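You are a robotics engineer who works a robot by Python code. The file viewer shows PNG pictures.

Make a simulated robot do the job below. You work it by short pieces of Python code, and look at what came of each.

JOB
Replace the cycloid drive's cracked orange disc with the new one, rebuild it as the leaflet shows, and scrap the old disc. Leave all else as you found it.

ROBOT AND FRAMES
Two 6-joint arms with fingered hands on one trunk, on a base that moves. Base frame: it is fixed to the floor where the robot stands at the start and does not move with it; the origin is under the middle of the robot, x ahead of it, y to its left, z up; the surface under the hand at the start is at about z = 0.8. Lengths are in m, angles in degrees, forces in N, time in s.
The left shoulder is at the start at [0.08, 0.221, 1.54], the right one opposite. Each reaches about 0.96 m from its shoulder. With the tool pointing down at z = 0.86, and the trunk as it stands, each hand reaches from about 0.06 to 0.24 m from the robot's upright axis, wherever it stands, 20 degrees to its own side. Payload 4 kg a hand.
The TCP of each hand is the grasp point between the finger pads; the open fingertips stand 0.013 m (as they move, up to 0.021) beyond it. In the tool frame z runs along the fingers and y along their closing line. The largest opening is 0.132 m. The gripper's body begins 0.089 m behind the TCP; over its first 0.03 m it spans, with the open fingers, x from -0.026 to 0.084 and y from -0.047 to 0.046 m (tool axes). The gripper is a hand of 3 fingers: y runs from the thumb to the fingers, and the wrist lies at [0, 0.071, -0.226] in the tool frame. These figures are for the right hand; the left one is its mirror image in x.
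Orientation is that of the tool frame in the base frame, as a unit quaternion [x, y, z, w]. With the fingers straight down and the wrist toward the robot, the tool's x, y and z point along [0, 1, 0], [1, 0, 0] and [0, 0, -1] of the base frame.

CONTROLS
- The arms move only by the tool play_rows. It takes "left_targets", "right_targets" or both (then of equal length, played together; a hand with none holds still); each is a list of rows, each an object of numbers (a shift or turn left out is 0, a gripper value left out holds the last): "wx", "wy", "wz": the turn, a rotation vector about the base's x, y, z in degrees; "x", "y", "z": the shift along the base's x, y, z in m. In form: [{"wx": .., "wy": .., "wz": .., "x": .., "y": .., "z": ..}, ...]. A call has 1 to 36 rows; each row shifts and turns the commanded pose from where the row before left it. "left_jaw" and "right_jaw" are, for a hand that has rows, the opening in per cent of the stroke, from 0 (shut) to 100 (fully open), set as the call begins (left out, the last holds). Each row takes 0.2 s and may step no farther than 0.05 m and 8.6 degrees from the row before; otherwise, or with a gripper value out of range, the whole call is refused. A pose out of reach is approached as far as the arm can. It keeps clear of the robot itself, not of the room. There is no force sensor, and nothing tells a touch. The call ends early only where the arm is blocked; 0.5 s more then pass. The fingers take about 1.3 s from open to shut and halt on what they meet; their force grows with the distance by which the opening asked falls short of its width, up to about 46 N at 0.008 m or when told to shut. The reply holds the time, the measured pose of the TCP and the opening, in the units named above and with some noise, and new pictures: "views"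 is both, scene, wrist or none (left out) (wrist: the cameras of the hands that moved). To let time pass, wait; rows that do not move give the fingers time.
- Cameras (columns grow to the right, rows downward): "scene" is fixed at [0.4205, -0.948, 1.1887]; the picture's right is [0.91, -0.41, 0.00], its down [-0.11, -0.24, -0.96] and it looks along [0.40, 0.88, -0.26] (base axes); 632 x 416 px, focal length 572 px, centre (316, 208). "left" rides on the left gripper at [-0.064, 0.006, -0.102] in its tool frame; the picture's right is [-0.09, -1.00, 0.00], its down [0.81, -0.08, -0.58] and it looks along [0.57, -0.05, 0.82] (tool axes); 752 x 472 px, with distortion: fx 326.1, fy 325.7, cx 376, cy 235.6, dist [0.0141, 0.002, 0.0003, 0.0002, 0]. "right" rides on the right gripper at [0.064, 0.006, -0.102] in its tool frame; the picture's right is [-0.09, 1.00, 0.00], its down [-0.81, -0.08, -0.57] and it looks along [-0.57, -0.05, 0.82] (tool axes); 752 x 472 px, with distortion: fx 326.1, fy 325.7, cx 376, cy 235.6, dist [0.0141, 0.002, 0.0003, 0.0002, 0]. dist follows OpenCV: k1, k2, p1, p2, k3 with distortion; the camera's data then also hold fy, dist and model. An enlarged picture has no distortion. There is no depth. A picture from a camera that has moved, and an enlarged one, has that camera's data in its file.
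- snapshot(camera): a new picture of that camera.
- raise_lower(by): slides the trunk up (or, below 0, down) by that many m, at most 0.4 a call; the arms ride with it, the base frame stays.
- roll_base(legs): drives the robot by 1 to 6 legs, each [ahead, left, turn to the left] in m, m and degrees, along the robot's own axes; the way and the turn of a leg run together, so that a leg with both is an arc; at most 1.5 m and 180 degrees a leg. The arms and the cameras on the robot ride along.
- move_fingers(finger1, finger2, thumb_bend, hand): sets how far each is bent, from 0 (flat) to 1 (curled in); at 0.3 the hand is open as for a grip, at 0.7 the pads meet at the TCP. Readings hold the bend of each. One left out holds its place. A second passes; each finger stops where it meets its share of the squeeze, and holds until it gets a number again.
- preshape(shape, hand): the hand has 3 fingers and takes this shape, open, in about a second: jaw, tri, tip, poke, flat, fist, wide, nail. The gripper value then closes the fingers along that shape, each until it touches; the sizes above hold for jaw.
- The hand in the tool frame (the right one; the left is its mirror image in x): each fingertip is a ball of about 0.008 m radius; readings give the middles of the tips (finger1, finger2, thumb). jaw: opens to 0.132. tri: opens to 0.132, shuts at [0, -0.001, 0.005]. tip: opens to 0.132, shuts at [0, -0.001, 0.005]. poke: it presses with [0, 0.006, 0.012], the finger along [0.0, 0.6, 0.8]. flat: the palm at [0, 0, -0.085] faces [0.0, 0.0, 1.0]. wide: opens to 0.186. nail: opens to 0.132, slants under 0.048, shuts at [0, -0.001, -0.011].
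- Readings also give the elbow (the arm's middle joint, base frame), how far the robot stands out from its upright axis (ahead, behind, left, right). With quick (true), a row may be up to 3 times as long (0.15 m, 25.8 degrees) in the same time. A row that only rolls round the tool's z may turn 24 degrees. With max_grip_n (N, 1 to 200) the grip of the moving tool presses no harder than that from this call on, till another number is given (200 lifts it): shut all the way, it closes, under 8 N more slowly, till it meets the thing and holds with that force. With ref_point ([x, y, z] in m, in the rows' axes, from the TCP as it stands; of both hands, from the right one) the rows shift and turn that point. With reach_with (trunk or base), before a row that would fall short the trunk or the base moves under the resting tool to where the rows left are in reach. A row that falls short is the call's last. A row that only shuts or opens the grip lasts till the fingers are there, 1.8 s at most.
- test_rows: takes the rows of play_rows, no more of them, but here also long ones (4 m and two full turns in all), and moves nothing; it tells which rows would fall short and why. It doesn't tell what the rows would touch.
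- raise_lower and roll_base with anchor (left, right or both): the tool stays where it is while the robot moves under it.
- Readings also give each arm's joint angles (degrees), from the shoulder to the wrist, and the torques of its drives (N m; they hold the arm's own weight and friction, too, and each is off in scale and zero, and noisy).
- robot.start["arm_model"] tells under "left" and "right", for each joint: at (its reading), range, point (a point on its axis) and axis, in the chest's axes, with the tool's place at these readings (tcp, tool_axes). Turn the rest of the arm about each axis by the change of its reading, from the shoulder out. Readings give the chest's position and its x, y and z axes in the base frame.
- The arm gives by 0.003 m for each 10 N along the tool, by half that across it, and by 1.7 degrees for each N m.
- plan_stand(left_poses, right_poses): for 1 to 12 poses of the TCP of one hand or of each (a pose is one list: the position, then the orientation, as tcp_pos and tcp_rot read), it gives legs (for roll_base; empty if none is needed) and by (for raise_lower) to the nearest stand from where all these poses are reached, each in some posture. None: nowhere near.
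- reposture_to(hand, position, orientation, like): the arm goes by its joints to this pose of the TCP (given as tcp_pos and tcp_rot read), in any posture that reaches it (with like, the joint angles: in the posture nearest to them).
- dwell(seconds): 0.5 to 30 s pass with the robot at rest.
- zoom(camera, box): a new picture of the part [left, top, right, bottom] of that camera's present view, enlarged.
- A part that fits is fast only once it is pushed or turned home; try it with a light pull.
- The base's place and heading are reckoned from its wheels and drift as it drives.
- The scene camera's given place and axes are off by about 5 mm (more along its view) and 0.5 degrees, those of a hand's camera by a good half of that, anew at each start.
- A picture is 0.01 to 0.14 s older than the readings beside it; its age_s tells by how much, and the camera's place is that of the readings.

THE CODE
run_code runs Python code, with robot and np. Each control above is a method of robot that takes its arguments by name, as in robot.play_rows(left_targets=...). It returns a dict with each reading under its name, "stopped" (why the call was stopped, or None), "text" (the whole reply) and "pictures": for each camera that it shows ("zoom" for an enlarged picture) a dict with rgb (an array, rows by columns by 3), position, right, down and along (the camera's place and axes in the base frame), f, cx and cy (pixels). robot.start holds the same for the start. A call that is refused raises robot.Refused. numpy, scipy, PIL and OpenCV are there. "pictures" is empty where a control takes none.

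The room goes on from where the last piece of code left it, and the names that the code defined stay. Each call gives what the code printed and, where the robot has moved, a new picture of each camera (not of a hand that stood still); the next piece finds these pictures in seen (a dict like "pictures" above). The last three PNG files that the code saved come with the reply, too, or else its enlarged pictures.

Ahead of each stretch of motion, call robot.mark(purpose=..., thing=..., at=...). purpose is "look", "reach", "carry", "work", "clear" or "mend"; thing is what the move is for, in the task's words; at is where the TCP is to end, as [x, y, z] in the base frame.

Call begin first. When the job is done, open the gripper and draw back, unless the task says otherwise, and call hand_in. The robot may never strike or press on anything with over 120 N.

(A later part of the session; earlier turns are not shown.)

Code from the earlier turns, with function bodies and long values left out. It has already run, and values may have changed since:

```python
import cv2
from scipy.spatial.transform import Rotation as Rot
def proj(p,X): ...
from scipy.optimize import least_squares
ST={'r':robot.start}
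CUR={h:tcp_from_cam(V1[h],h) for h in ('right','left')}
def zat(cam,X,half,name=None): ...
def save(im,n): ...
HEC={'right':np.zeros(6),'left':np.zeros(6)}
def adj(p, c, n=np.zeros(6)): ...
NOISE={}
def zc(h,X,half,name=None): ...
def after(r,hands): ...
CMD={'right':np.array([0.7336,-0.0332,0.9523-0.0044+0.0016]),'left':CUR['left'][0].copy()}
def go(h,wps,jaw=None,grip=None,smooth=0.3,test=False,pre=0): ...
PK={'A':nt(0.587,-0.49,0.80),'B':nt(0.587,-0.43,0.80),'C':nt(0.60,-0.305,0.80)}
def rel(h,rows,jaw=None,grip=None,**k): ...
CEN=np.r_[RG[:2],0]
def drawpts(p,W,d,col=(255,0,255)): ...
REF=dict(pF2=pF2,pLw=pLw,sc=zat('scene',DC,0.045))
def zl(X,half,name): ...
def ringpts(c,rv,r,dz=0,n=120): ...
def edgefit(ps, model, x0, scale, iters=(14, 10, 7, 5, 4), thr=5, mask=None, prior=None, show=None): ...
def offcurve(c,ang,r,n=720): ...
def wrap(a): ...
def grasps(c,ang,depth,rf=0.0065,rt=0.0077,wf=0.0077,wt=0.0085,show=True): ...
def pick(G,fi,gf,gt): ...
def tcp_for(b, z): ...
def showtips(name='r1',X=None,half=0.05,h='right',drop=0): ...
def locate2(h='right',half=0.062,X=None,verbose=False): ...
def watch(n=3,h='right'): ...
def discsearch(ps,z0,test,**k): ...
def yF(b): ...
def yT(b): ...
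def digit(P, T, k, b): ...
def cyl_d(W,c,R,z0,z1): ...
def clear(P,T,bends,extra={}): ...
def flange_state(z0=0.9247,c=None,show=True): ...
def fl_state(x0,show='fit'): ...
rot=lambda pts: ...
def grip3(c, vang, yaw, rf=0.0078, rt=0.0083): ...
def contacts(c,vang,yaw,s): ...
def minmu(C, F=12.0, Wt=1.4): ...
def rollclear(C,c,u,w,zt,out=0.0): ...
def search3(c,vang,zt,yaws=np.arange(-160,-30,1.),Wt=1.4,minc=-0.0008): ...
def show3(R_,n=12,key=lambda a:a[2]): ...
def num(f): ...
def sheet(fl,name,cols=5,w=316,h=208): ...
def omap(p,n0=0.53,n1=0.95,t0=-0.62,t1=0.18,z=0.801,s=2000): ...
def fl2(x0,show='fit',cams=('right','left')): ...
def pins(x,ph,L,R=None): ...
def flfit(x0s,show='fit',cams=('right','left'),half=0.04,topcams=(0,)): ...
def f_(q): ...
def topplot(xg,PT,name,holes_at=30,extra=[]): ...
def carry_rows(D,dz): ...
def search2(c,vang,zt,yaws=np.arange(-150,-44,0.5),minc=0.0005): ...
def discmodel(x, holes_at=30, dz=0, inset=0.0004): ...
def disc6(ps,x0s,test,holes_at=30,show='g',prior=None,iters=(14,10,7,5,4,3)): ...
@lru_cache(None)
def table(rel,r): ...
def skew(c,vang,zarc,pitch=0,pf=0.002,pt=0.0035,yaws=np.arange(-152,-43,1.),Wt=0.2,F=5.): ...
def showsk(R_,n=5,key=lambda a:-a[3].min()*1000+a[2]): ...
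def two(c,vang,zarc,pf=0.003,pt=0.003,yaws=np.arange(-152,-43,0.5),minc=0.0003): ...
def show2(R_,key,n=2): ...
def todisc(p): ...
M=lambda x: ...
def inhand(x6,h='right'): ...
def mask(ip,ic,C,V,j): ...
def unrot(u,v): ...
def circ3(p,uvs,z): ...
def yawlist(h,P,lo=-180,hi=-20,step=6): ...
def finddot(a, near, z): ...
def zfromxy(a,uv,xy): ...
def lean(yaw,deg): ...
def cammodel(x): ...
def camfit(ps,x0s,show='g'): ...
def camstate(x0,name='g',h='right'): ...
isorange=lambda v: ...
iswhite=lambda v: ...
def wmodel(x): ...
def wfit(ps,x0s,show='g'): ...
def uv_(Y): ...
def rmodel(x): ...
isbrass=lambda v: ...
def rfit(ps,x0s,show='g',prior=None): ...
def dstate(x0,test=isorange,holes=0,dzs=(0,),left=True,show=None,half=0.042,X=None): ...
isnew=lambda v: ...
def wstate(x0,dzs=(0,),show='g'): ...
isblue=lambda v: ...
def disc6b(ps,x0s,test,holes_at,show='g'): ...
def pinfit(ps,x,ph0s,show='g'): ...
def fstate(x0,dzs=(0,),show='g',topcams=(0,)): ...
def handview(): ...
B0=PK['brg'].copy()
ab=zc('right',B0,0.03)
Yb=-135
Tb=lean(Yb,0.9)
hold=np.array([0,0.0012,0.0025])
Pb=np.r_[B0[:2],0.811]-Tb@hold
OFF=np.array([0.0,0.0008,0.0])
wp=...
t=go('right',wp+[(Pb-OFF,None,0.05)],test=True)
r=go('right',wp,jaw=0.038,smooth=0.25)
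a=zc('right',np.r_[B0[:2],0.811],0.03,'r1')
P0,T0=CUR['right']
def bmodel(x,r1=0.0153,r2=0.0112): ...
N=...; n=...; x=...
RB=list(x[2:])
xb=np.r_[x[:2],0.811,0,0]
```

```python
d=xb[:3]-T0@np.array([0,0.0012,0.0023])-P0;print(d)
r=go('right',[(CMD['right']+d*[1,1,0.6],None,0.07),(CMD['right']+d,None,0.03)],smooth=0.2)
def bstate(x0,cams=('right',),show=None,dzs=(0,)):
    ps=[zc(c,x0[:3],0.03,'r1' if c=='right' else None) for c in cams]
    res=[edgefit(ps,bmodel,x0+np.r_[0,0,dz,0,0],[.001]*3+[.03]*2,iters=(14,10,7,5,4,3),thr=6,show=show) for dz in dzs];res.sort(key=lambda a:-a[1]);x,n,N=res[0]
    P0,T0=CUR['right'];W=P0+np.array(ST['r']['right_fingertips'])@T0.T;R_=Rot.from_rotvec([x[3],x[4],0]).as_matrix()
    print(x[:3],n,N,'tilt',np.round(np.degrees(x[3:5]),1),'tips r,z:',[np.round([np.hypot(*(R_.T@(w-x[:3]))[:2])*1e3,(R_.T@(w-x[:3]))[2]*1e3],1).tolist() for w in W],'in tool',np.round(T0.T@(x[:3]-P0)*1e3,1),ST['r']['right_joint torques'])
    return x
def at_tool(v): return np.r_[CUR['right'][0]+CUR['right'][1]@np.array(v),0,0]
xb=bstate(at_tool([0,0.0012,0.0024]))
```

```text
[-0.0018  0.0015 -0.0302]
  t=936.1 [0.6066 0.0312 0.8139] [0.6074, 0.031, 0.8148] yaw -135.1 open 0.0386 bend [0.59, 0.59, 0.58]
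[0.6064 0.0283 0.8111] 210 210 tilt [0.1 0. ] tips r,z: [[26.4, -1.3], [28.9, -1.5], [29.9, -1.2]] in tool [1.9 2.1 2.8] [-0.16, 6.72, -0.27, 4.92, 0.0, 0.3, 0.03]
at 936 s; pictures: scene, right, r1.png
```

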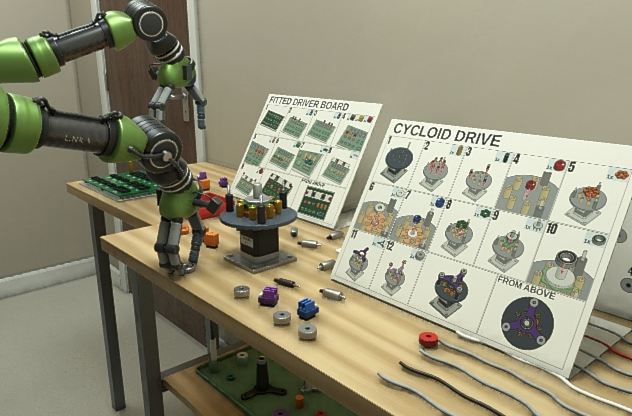

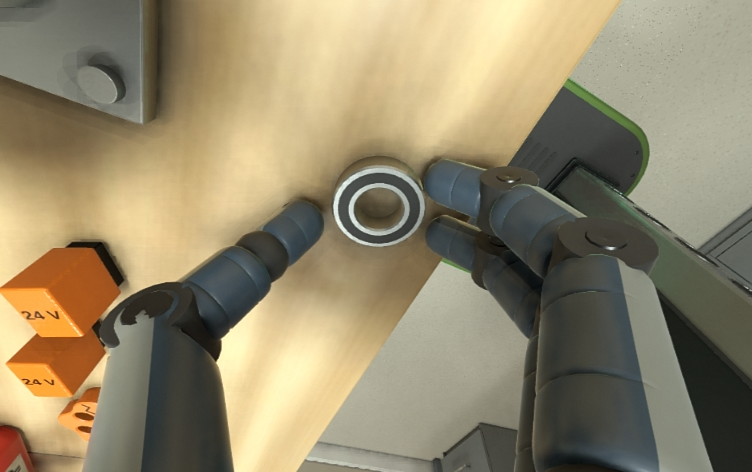

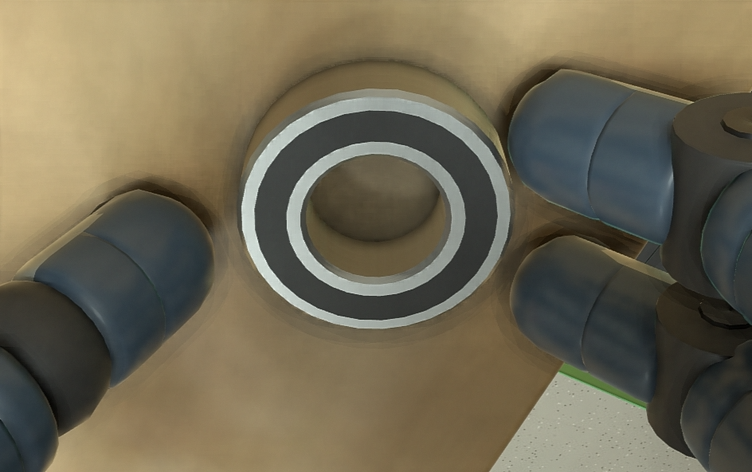

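```python
P0,T0=CUR['right'];d=T0@np.array([0.0016,0.0007,0.0009])
r=rel('right',[dict(x=d[0],y=d[1],z=d[2]),{}])
xb=bstate(at_tool([0,0.0012,0.0024]))
r=rel('right',[{}],jaw=0.02,grip=3)
xb=bstate(at_tool([0,0.0012,0.0024]))
robot.mark(purpose='carry',thing='bearing',at=[float(CEN[0]),float(CEN[1]),0.937])
r=rel('right',[dict(z=0.012)])
xb=bstate(at_tool([0,0.0012,0.0024]),dzs=(0,-0.004,-0.01))
```

```text
t=936.7 [0.6071 0.0315 0.8141] [0.6079, 0.0312, 0.815] yaw -135.0 open 0.0372 bend [0.59, 0.59, 0.59]
[0.6081 0.0274 0.8162] 71 117 tilt [-5.7 -6.9] tips r,z: [[25.6, -7.2], [30.3, -3.6], [29.2, -5.9]] in tool [ 3.7  2.2 -2.1] [1.9, 5.87, -0.52, 4.11, -0.42, 0.11, -0.25]
  t=937.7 [0.61   0.0319 0.8146] [0.6089, 0.0305, 0.8141] yaw -135.0 open 0.0281 bend [0.61, 0.62, 0.61]
[0.6099 0.0309 0.8116] 208 208 tilt [ 0.1 -0. ] tips r,z: [[23.5, -1.4], [24.4, -1.8], [25.0, -1.8]] in tool [0.7 0.7 3. ] [0.73, 3.89, -0.56, 3.84, -0.4, -0.49, -0.04]
  t=938.6 [0.6089 0.0302 0.8251] [0.6085, 0.0304, 0.8239] yaw -135.1 open 0.0272 bend [0.61, 0.62, 0.62]
[0.6086 0.029  0.8218] 205 207 tilt [-0.6  0.9] tips r,z: [[23.2, -1.3], [24.2, -1.8], [23.8, -1.3]] in tool [0.7 1.  3.3] [0.33, 8.06, -0.54, 5.56, -0.16, 0.29, 0.13]
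at 939 s; pictures: scene, right, r1.png
```

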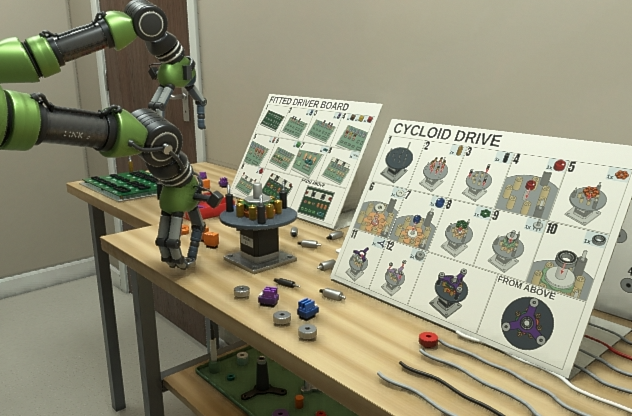

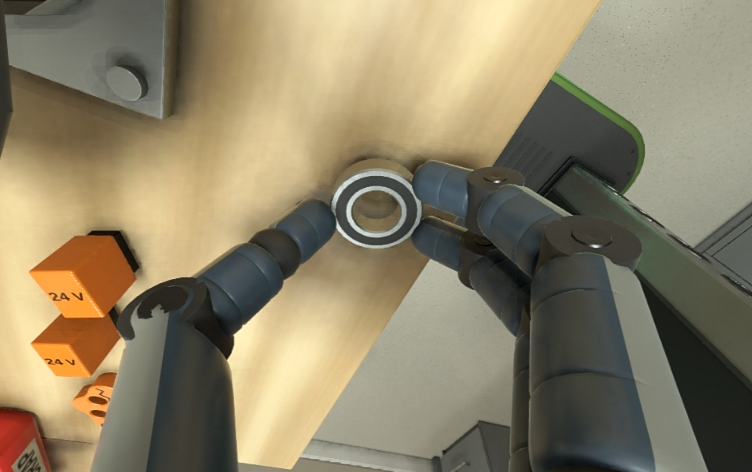

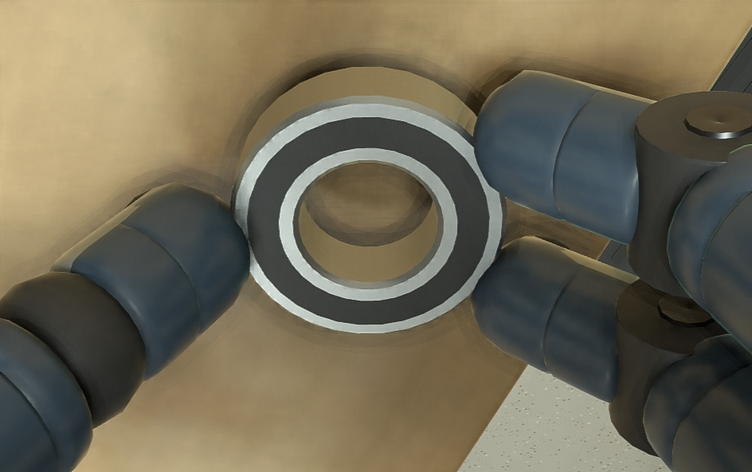

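```python
r=robot.dwell(seconds=1.0);after(r,['right']);print(r['right_fingertips'])
xb=bstate(at_tool([0.0007,0.001,0.0033]),dzs=(0,-0.004,-0.01))
```

```text
t=939.6 [0.6091 0.0304 0.8252] [0.6088, 0.0306, 0.824] yaw -135.1 open 0.0272 bend [0.61, 0.62, 0.62]
[[0.0115, 0.0216, 0.0046], [-0.0126, 0.0212, 0.005], [0.0006, -0.0228, 0.0046]]
[0.6088 0.0291 0.8219] 206 208 tilt [-0.6  0.9] tips r,z: [[23.2, -1.3], [24.2, -1.7], [23.8, -1.3]] in tool [0.7 1.  3.3] [0.56, 7.44, -0.6, 5.49, -0.02, 0.37, 0.02]
at 940 s; pictures: scene, r1.png
```

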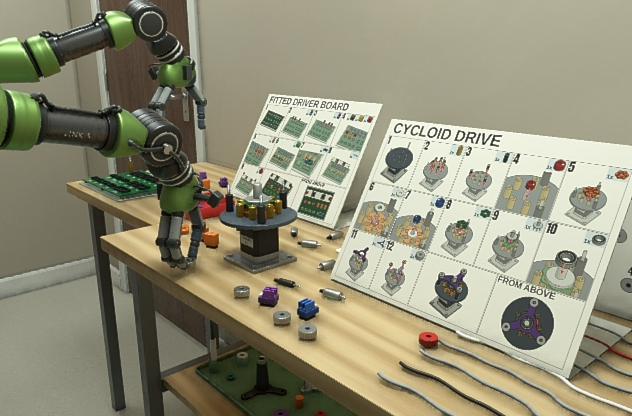

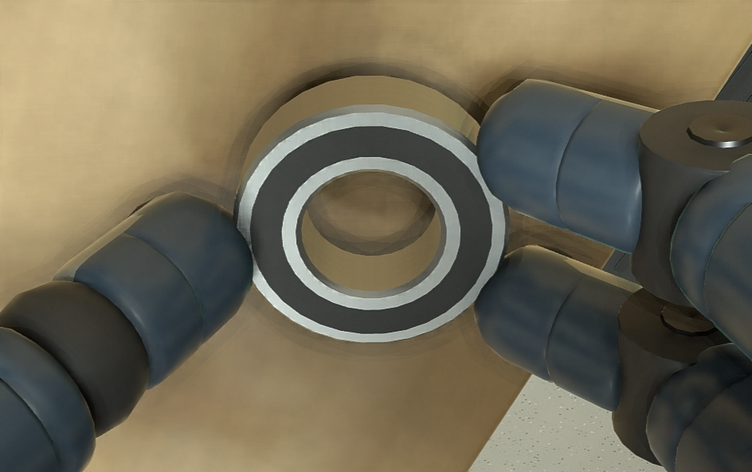

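```python
hold=np.array([0.0007,0.001,0.0033]);Tt=lean(-120,0.9)
SH=np.array([0.7455,0.0187,0.9522])
Ph=np.r_[SH[:2],SH[2]+0.003+0.010]-Tt@hold;OFF=np.array([0.0012,0.0,0.0]);e=Ph-OFF;c0=CMD['right']
wp=[(np.r_[c0[:2]+[0.008,0],0.93],None,0.18),(np.r_[0.645,0.027,0.982],None,0.18),(np.r_[e[:2],0.982],Tt,0.16),(e,None,0.04)]
t=go('right',wp,test=True);assert 'every row' in t
r=go('right',wp,smooth=0.3)
locate2('right');print(ST['loc'],CUR['right'][0]-Ph);locate2('left');print(ST['loc'])
xb=bstate(at_tool(hold),cams=('right','left'),show='g')
b=zc('left',np.r_[SH[:2],0.955],0.03);save(np.ascontiguousarray(np.rot90(b['rgb'],2)),'l1')
```

```text
11 every row is in reach
  t=942.4 [0.7462 0.0208 0.9688] [0.7464, 0.0202, 0.9688] yaw -119.9 open 0.0271 bend [0.61, 0.62, 0.62]
('r0 r1 r2 r5 r6 sA sC p0 p1 p2 p5 p6', [1.7, 2.1, 2.2]) [0.0007 0.0009 0.    ]
('r0 r1 r2 r3 r4 r5 sC', [0.9, 1.2, 1.3])
[0.7467 0.0192 0.9661] 280 367 tilt [-0.9  0.5] tips r,z: [[22.9, -2.2], [24.4, -2.5], [24.0, -2.2]] in tool [1.3 1.2 2.4] [0.4, 15.4, -0.55, 6.02, 0.09, 0.35, -0.05]
at 942 s; pictures: scene, right, r1.png, g.png, l1.png
```

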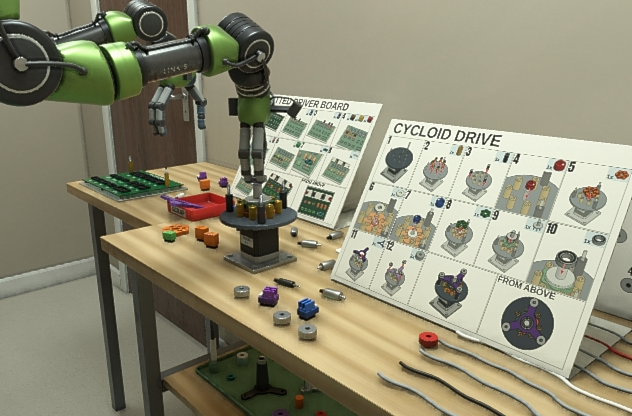

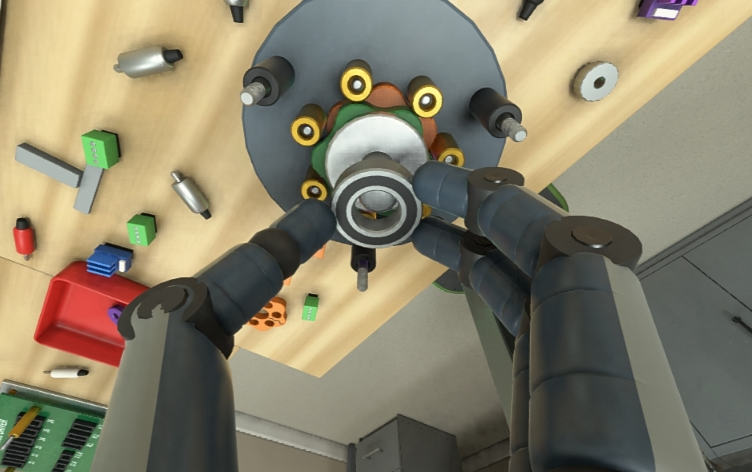

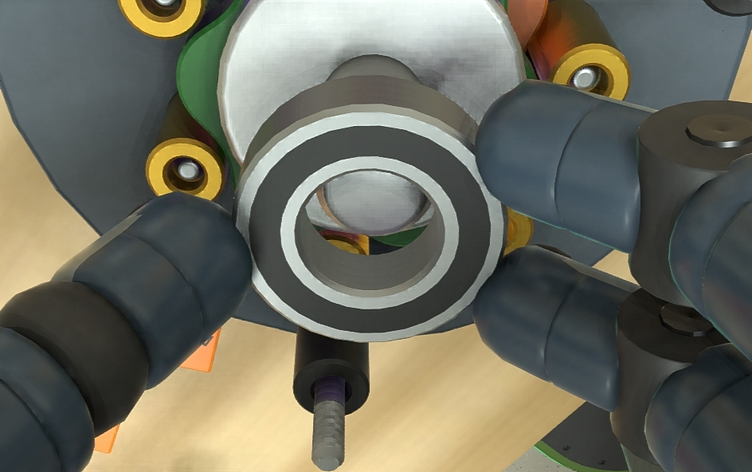

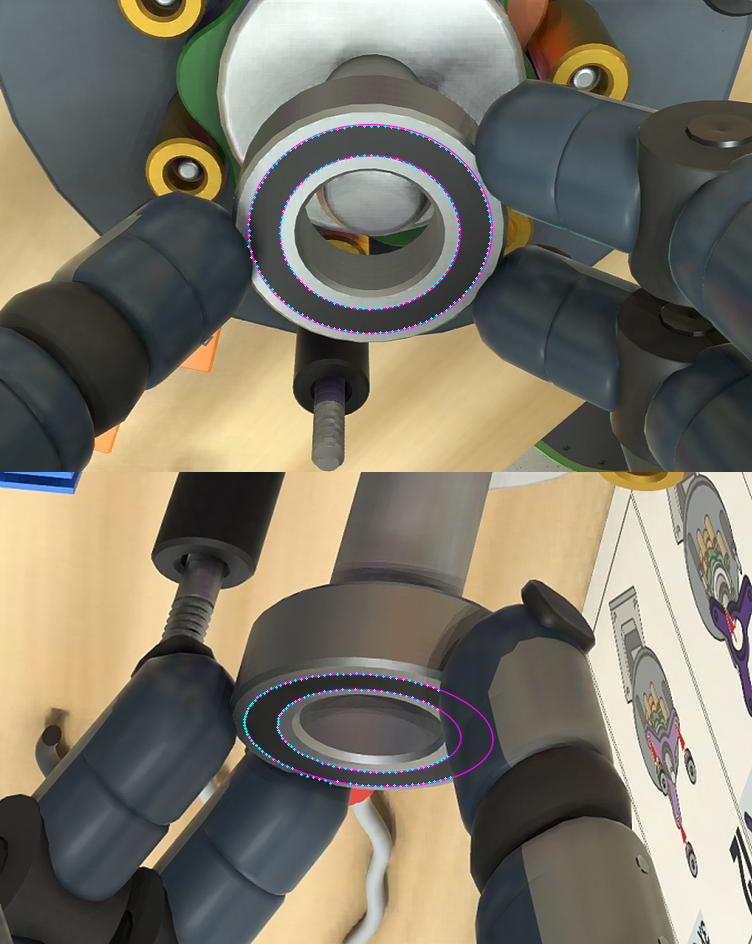

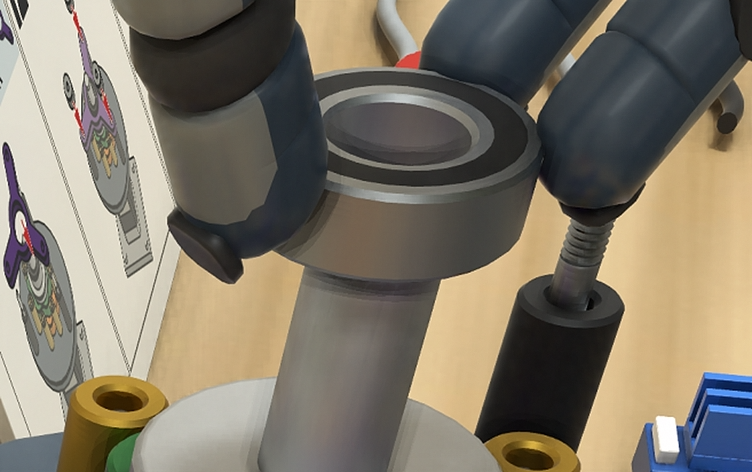

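```python
a=zc('right',xb[:3],0.03)
x,n,N=edgefit([a],lambda x:[ringpts(np.r_[x[:2],0.9522],[0,0],0.0073)],[0.7456,0.0187],[.001]*2,iters=(6,4,3),thr=4,mask=lambda ip,ic,C,V,j:((C-C.mean(0))[:,:2]@(a['position']-C.mean(0))[:2])<0.0001);print('shaft top',x,n,N)
d=np.r_[(x+SH[:2])/2-xb[:2]-np.array([0.0001,-0.00015])];print(d)
assert np.linalg.norm(d)<0.002
r=rel('right',[dict(x=d[0]-0.0002,y=d[1],z=-0.0015),dict(z=-0.003),dict(z=-0.004),dict(z=-0.007),dict(z=-0.008),dict(z=-0.0055),dict(z=-0.002)])
locate2('right');print(ST['loc']);locate2('left')
xb=bstate(at_tool(hold),cams=('right','left'),dzs=(0,0.003,0.008))
b=zl(np.r_[SH[:2],0.935],0.035,'l1')
```

```text
shaft top [0.7449 0.0187] 39 55
[-0.0016 -0.0003]
  t=944.2 [0.7445 0.0217 0.9406] [0.7448, 0.0214, 0.9414] yaw -120.0 open 0.0236 bend [0.63, 0.64, 0.63]
('r0 r1 r3 r6 sA p0 p1 p6', [1.1, 1.2, 1.2])
[0.7449 0.0217 0.9394] 58 130 tilt [-7.2  1.5] tips r,z: [[22.8, -4.9], [22.3, -4.2], [18.4, 1.0]] in tool [ 0.6 -0.3  2.4] [0.41, 11.24, -0.59, 3.04, -0.13, -0.22, -0.01]
at 944 s; pictures: scene, right, r1.png, l1.png
```

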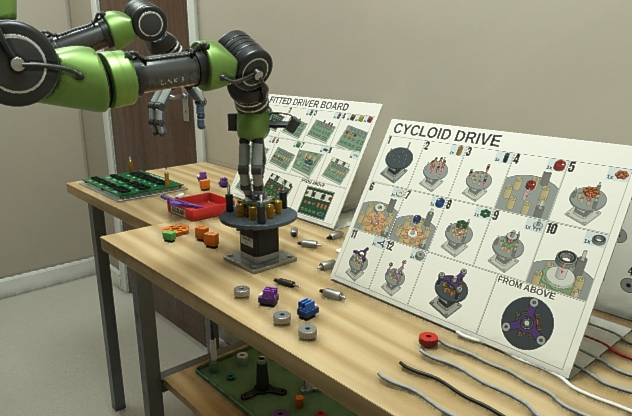

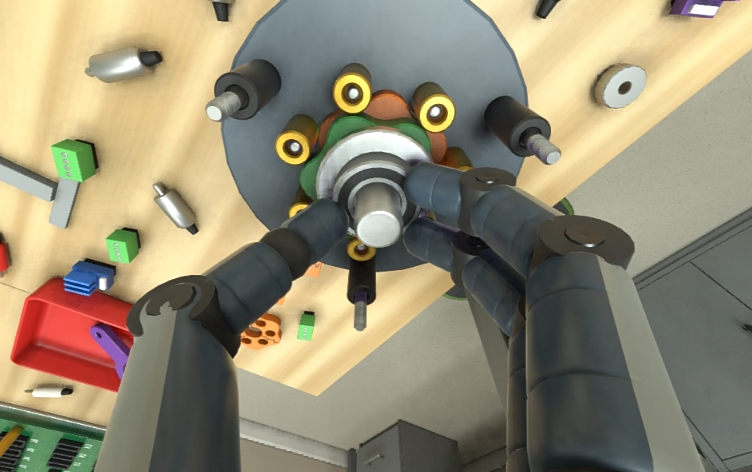

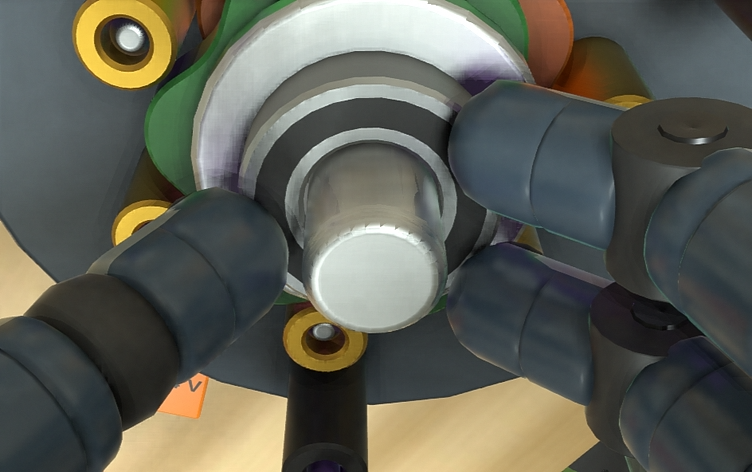

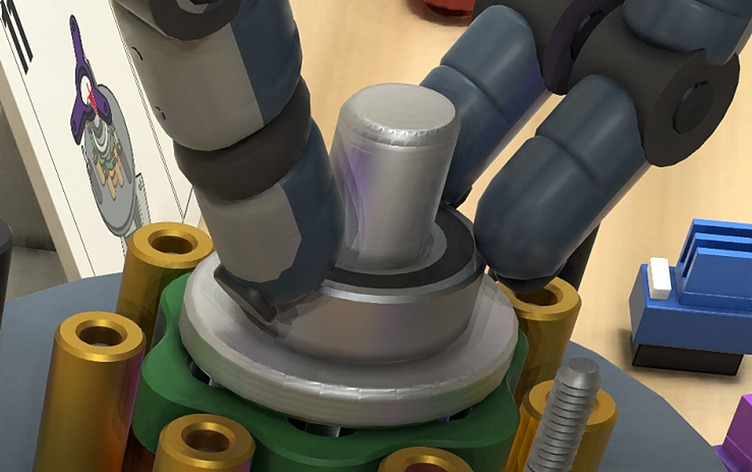

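```python
robot.mark(purpose='clear',thing='bearing',at=[0.745,0.02,0.975])
r=rel('right',[dict(z=0.004),dict(z=0.003),dict(x=0.0008,z=0.012),dict(z=0.02)],jaw=0.04)
locate2('right');print(ST['loc']);locate2('left');print(ST['loc'])
xb=bstate(np.r_[CEN[:2],0.9345,0,0],cams=('right','left'),dzs=(0,0.002),show='g')
xf6,ps=fstate(np.r_[CEN[:2],0.9245,0,0],show='g0')
p=robot.snapshot(camera='left')['pictures']['left'];save(np.ascontiguousarray(np.rot90(p['rgb'],2)),'l1')
```

```text
t=945.5 [0.7448 0.0207 0.9766] [0.7439, 0.0209, 0.977] yaw -120.0 open 0.0402 bend [0.58, 0.58, 0.58]
('r0 r1 r2 r3 r4 r5 r6 sA sC p0 p1 p2 p3 p4 p5 p6', [1.3, 2.3, 6.5])
('r0 r1 r2 r3 r4 r5 sC', [0.6, 1.5, 1.8])
[0.7451 0.0192 0.9348] 234 336 tilt [0.5 0. ] tips r,z: [[28.4, 37.2], [30.5, 37.6], [29.7, 37.5]] in tool [ 1.1  0.1 41.9] [0.33, 16.32, -0.42, 6.03, 0.0, 0.1, 0.05]
[(array([ 0.745 ,  0.0191,  0.9243, -0.0001, -0.0094]), 169, 275)]
 tilt [-0.  -0.5] tips r,z: [[28.5, 47.5], [30.2, 48.2], [29.8, 48.2]] in tool [ 1.2  0.  52.4] [0.33, 16.32, -0.42, 6.03, 0.0, 0.1, 0.05]
at 945 s; pictures: scene, right, g.png, g0.png, l1.png
```

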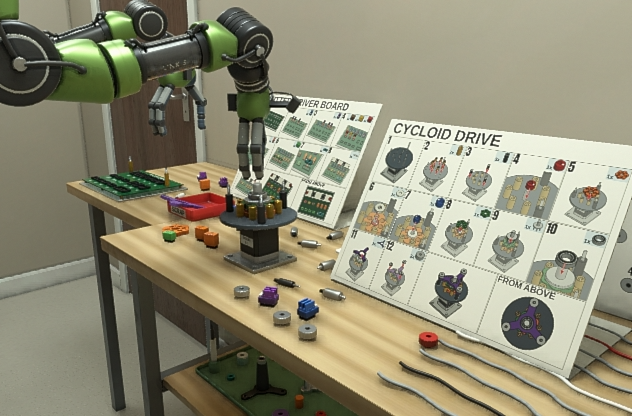

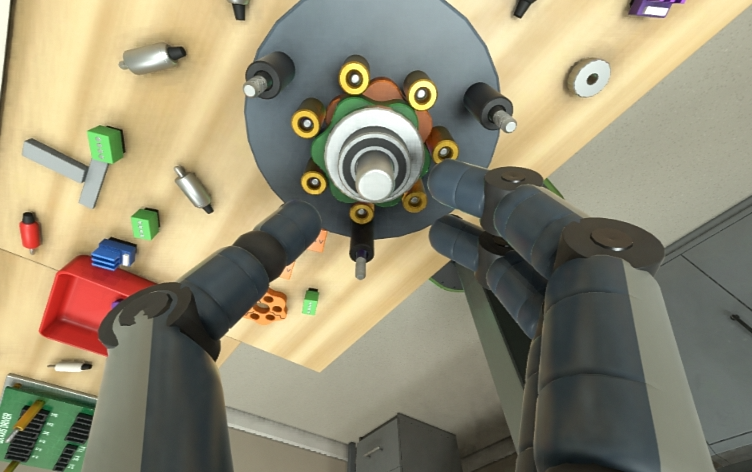

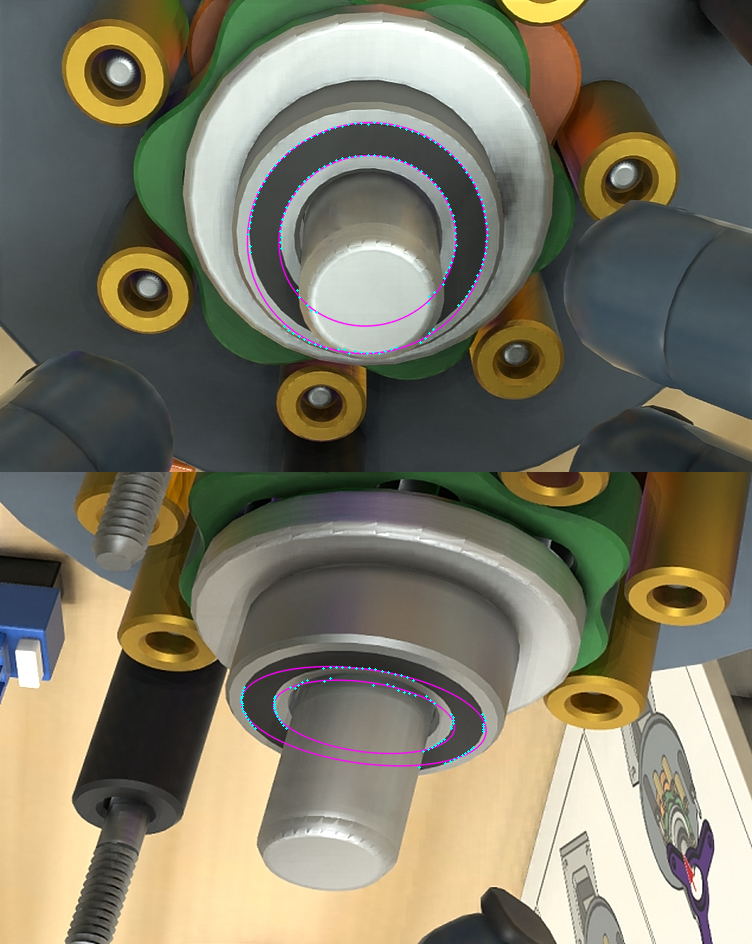

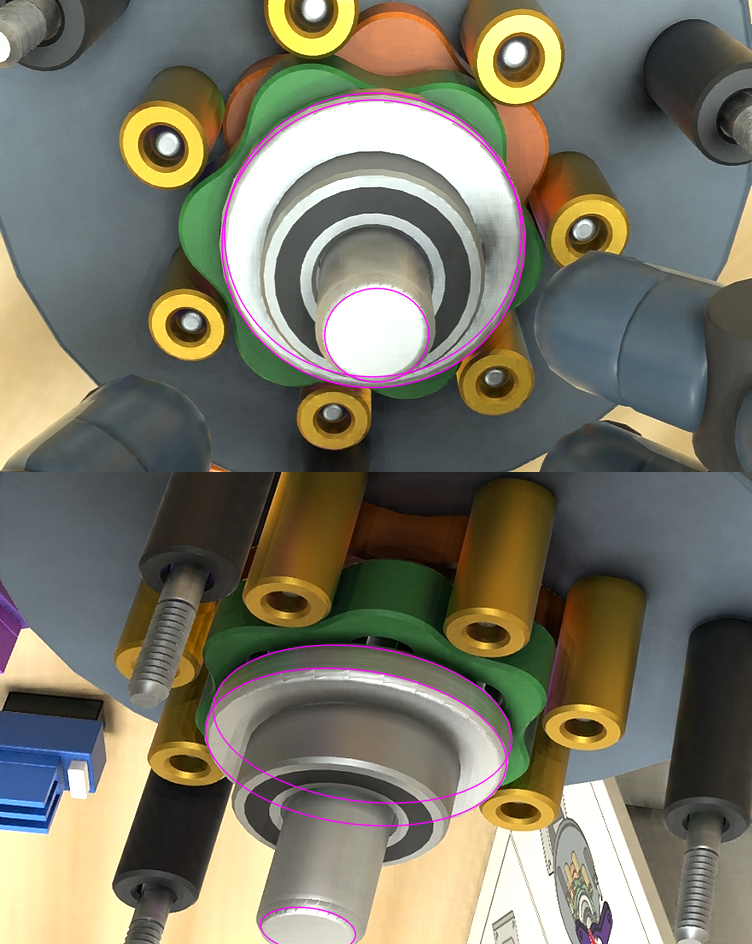

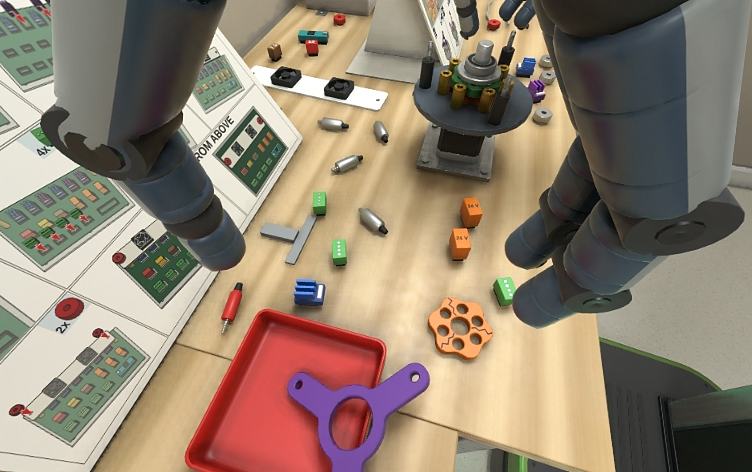

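```python
S0=np.array([0.68,0.37,0.83])
pl=robot.zoom(camera='left',box=[250,0,560,195])['pictures']['zoom'];pl=adj(pl,HEC['left'],NOISE['left'])
save(np.ascontiguousarray(np.rot90(pl['rgb'],2)),'l1')
sc=zat('scene',S0,0.075,'s1')
pr=zc('right',S0,0.09,'r1')
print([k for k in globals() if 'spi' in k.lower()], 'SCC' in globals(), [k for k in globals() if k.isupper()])
```

```text
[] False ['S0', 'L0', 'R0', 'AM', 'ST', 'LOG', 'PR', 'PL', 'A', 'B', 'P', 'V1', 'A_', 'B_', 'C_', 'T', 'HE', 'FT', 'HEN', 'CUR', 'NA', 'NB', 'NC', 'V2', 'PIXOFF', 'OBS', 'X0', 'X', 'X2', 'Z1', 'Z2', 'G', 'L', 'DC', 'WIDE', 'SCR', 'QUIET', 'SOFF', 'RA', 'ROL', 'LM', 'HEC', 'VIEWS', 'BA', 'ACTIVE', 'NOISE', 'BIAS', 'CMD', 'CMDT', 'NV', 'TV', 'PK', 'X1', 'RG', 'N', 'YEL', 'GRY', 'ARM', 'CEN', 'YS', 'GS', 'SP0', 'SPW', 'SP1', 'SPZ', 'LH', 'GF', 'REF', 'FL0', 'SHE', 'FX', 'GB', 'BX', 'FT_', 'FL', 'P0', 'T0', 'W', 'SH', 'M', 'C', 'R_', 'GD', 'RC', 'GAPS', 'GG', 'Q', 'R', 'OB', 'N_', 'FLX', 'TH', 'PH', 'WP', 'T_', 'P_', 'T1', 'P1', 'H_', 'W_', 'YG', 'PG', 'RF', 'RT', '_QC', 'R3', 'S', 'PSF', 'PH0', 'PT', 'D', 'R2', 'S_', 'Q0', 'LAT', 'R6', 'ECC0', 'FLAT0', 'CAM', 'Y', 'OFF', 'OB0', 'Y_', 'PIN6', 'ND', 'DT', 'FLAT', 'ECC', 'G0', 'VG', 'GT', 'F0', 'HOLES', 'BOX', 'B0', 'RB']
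at 945 s; pictures: l1.png, s1.png, r1.png
```

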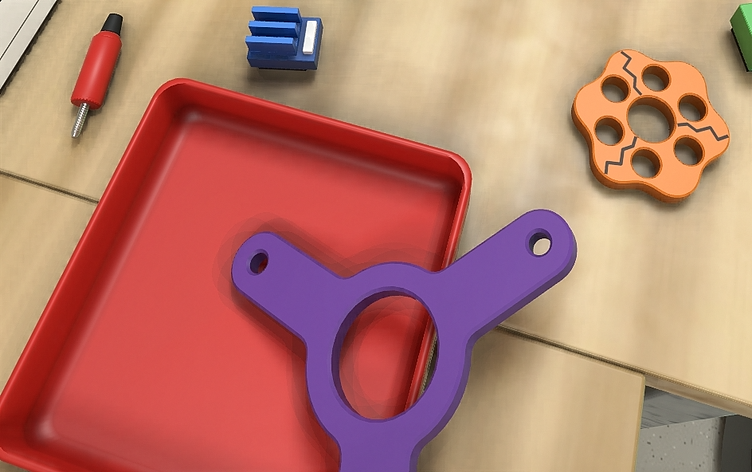

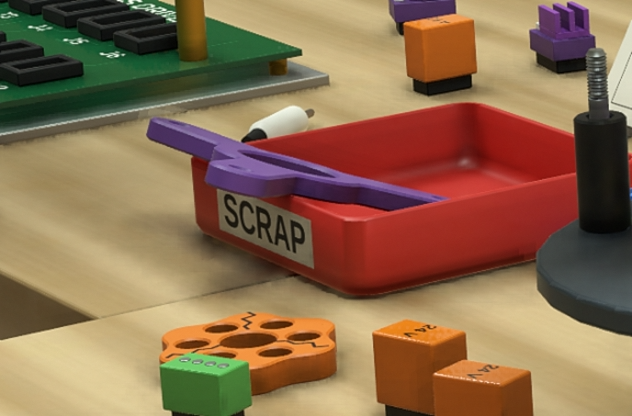

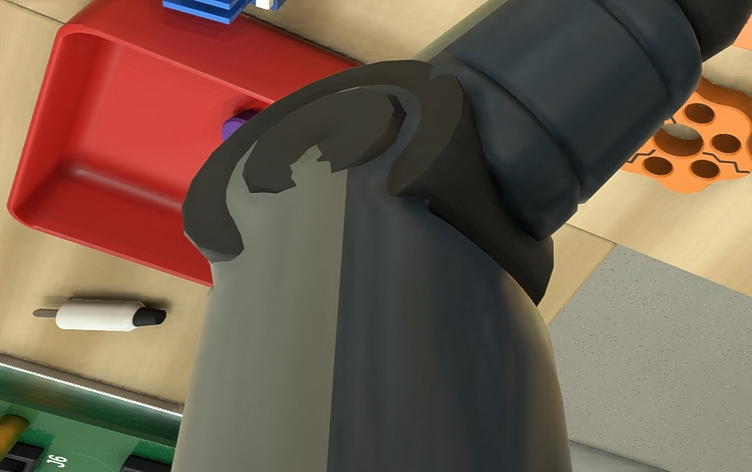

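```python
def spout(Rh=0.026,hw=0.0103,Ra=0.0589,n=1):
    pts=[];a0=np.arcsin(hw/Rh);x0=Rh*np.cos(a0)
    for k in range(3):
        q=[[x,-hw] for x in np.linspace(x0,Ra,22)[:-1]]+[[Ra+hw*np.cos(t),hw*np.sin(t)] for t in np.linspace(-np.pi/2,np.pi/2,22)[:-1]]+[[x,hw] for x in np.linspace(Ra,x0,22)[:-1]]+[[Rh*np.cos(t),Rh*np.sin(t)] for t in np.linspace(a0,2*np.pi/3-a0,22)[:-1]]
        c,s=np.cos(k*2*np.pi/3),np.sin(k*2*np.pi/3);pts+=list(np.array(q)@np.array([[c,s],[-s,c]]))
    return np.array(pts)
def spR(x): return Rot.from_rotvec([x[3],x[4],0]).as_matrix()@Rot.from_euler('z',x[5]).as_matrix()
SPD=[0.026,0.0103,0.0178,0.0033,0.008]
def spmodel(x,dims=None):
    Rh,hw,Rb,rh,th=SPD if dims is None else dims
    O=spout(Rh,hw);R_=spR(x);t=np.linspace(0,2*np.pi,90,endpoint=False);t2=t[::3]
    cs=[np.c_[O,np.full(len(O),-0.0006)],np.c_[O,np.full(len(O),-th+0.0006)],np.c_[Rb*np.cos(t),Rb*np.sin(t),0*t-0.0006],np.c_[Rb*np.cos(t),Rb*np.sin(t),0*t-th+0.0006]]
    for k in range(3):
        c=0.0589*np.array([np.cos(k*2*np.pi/3),np.sin(k*2*np.pi/3)])
        cs+=[np.c_[c[0]+rh*np.cos(t2),c[1]+rh*np.sin(t2),0*t2-0.0006],np.c_[c[0]+rh*np.cos(t2),c[1]+rh*np.sin(t2),0*t2-th+0.0006]]
    return [C@R_.T+np.array(x[:3]) for C in cs]
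ispurple=lambda v:(v[...,2]>v[...,1]+22)&(v[...,0]>v[...,1]+8)&(v[...,2]>v[...,0]+8)
def spfit(ps,x0s,show='g',dims=False,iters=(14,10,7,5,4,3),rot=()):
    def mask(ip,ic,C,V,j):
        n=len(j);k=V.shape[1]
        a_=V[np.arange(n),np.clip(j-10,0,k-1)];b_=V[np.arange(n),np.clip(j+10,0,k-1)]
        t=np.roll(C,-1,0)-np.roll(C,1,0);nz=np.cross(C[len(C)//4]-C[0],C[len(C)//2]-C[0]);nz*=np.sign(nz[2])/np.linalg.norm(nz)
        out=np.cross(t,nz)*(1 if ic<2 else -1);f=((ps[ip]['position']-C)*out).sum(1)>0
        return (ispurple(a_)^ispurple(b_))&(f if ic%2 else ~f)
    M=(lambda x:spmodel(x,x[6:])) if dims else spmodel
    res=[edgefit(ps,M,np.r_[x0,SPD] if dims else np.array(x0,float),[.001]*3+[.02]*3+([.001]*5 if dims else []),iters=iters,thr=2,mask=mask) for x0 in x0s]
    res.sort(key=lambda a:-a[1])
    for x,n,N in res[:2]: print(x[:3],np.round(np.degrees(x[3:6]),1),x[6:],n,N)
    x=res[0][0];ims=[]
    if show:
        for i,p in enumerate(ps):
            im=np.clip(p['rgb']*1.15,0,255).astype(np.uint8)
            for C_ in M(x)[::2]: drawpts(p,C_,im)
            im=cv2.resize(im,(752,472));ims.append(np.rot90(im,2) if i in rot else im)
        save(np.vstack(ims),show)
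    return x
# first guess from hand-picked points in the left zoom (two holes, bore)
H_,W_=pl['rgb'].shape[:2]
obs={0:unrot(541,241),1:unrot(258,262),'c':unrot(387,355)}
def f(x):
    R_=spR(x);P=[x[:3]+R_@[0.0589*np.cos(k*2*np.pi/3),0.0589*np.sin(k*2*np.pi/3),0] for k in (0,1)]+[x[:3]]
    r_=(proj(pl,np.array(P))-np.array([obs[0],obs[1],obs['c']])).ravel()
    return np.r_[r_,(P[1][2]-0.813)*1000]
so=least_squares(f,[0.68,0.37,0.83,0,0.25,np.radians(-110)]);print(so.x[:3],np.degrees(so.x[3:]),so.fun)
xs=spfit([pl],[so.x],rot=(0,),iters=(25,18,14,10,7,5,4,3))
im=sc['rgb'].copy()
for C_ in spmodel(xs)[::2]: drawpts(sc,C_,im)
save(im,'s1')
```

```text
[0.6762 0.384  0.8324] [  -8.6492   16.402  -117.8589] [ 1.9264 -1.8219 -1.0756 -1.4019 -0.933   2.5869  2.4818]
[0.6763 0.3849 0.8454] [  -3.8   21.5 -119.4] [] 166 222
at 945 s; pictures: g.png, s1.png
```

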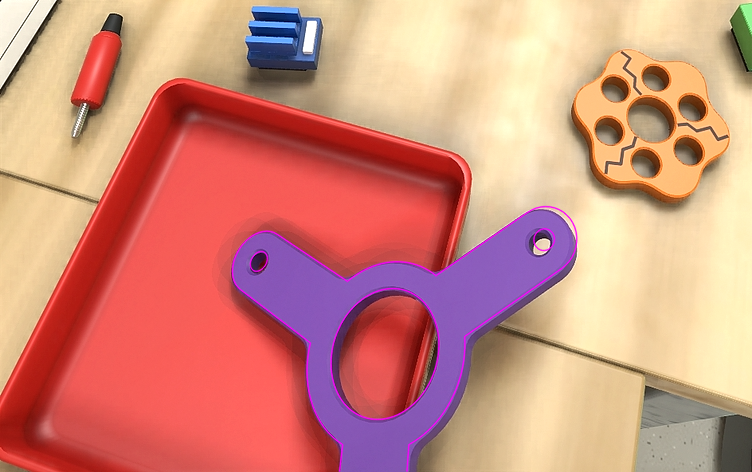

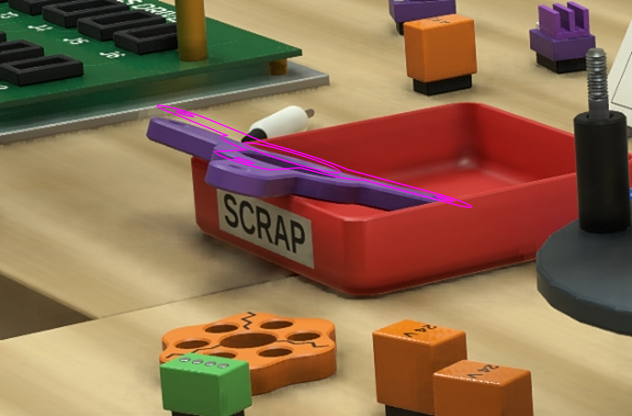

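```python
import inspect
a=robot.snapshot(camera='left')['pictures']['left'];save(a['rgb'],'l0')
pl=zc('left',xs[:3],0.075);save(np.ascontiguousarray(np.rot90(pl['rgb'],2)),'l1')
sc=zat('scene',xs[:3],0.07,'s1')
print({k:v for k,v in pl.items() if k!='rgb'})
print({k:v for k,v in sc.items() if k!='rgb'})
print(HEC)
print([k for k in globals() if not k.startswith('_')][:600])
```

```text
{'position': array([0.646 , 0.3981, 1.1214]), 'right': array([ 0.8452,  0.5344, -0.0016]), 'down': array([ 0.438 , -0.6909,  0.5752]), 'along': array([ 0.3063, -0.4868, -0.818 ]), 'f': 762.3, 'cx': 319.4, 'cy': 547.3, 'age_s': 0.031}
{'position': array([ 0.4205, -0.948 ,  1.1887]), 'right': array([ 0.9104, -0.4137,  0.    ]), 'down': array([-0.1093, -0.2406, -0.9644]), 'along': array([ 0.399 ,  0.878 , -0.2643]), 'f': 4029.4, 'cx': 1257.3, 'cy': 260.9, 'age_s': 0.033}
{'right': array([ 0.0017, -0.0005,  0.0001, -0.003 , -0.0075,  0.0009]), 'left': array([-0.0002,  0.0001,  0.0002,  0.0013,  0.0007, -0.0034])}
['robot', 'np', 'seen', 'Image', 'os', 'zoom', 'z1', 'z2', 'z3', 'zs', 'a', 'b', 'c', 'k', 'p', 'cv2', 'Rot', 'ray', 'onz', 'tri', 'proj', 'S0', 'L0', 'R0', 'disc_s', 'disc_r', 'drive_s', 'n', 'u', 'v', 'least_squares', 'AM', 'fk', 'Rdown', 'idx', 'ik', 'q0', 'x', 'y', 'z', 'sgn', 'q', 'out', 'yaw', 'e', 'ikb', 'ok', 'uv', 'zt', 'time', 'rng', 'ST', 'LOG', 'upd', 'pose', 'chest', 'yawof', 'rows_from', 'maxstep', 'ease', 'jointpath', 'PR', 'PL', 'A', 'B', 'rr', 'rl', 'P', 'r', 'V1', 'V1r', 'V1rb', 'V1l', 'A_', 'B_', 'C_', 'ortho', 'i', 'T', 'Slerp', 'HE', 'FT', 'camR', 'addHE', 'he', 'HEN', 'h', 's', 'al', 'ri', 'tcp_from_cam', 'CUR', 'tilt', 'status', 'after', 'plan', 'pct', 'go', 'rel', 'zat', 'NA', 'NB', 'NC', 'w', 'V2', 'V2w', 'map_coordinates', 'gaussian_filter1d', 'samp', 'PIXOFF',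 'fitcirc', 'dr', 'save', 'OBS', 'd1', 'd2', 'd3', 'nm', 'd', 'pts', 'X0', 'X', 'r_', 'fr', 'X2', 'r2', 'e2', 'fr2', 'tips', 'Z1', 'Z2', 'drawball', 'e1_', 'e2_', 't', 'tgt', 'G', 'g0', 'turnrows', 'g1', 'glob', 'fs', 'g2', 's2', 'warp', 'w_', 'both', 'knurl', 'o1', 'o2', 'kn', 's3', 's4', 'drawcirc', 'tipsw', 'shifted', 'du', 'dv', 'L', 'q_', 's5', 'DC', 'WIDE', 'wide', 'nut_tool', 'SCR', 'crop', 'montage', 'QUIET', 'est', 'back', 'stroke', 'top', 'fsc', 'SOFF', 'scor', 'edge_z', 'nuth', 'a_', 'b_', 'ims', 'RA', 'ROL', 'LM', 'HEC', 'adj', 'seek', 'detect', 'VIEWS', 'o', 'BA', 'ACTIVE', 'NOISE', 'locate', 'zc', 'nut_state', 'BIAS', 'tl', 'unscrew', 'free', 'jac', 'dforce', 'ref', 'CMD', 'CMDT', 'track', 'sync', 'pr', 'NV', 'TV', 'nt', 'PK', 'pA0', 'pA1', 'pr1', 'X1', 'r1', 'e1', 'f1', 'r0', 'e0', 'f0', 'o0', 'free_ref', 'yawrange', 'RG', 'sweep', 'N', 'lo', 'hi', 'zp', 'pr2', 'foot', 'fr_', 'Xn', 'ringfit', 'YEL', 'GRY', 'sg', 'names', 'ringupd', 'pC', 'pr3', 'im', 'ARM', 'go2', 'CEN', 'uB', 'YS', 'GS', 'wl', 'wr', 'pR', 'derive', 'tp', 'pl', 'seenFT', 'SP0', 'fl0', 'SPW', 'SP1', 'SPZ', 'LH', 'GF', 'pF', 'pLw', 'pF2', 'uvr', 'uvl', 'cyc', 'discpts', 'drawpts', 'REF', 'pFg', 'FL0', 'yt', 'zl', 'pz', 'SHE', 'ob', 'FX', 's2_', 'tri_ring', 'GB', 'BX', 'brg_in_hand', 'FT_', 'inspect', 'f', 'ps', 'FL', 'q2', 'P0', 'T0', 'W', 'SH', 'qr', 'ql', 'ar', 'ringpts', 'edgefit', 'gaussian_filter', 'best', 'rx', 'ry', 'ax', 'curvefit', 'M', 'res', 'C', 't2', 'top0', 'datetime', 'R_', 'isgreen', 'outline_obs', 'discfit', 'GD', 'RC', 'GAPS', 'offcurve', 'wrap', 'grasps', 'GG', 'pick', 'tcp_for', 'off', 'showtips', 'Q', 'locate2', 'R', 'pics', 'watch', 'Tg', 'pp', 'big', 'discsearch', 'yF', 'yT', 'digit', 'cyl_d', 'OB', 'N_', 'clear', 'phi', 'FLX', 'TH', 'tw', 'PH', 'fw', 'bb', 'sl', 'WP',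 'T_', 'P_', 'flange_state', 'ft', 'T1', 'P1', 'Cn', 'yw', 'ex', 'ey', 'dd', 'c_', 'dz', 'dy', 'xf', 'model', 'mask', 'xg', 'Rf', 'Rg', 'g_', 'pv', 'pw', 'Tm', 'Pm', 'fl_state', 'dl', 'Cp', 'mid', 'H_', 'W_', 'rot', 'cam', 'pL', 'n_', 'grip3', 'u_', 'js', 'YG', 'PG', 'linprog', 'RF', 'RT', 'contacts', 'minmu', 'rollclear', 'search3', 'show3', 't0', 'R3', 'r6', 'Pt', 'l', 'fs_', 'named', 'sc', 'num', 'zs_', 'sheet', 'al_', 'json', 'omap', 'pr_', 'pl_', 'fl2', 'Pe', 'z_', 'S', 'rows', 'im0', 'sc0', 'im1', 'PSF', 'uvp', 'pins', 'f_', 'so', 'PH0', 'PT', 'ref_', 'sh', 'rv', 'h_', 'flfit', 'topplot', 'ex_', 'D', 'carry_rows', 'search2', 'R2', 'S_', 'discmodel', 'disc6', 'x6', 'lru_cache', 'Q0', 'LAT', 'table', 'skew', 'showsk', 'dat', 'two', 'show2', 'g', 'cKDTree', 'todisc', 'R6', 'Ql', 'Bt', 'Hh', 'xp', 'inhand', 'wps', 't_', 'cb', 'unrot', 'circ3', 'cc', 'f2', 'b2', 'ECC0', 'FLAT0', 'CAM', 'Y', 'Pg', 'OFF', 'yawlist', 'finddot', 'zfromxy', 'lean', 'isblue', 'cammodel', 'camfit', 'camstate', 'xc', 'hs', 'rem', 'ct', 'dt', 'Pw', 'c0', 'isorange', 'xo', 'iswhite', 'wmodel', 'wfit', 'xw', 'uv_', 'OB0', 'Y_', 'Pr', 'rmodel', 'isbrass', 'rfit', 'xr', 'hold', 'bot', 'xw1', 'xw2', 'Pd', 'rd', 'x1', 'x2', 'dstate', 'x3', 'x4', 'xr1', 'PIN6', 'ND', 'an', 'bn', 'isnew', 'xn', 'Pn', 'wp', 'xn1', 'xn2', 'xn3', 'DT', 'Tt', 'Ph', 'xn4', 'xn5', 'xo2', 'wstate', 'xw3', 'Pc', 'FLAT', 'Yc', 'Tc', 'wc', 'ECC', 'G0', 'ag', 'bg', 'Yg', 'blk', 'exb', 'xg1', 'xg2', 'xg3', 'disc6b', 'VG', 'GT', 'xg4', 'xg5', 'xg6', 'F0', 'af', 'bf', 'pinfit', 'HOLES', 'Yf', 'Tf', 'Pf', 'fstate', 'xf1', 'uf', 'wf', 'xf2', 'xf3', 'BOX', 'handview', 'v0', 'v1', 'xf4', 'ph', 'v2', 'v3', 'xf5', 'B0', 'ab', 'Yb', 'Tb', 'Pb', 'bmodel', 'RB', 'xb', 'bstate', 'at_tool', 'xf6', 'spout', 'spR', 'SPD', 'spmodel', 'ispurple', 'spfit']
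at 945 s; pictures: l0.png, l1.png, s1.png
```

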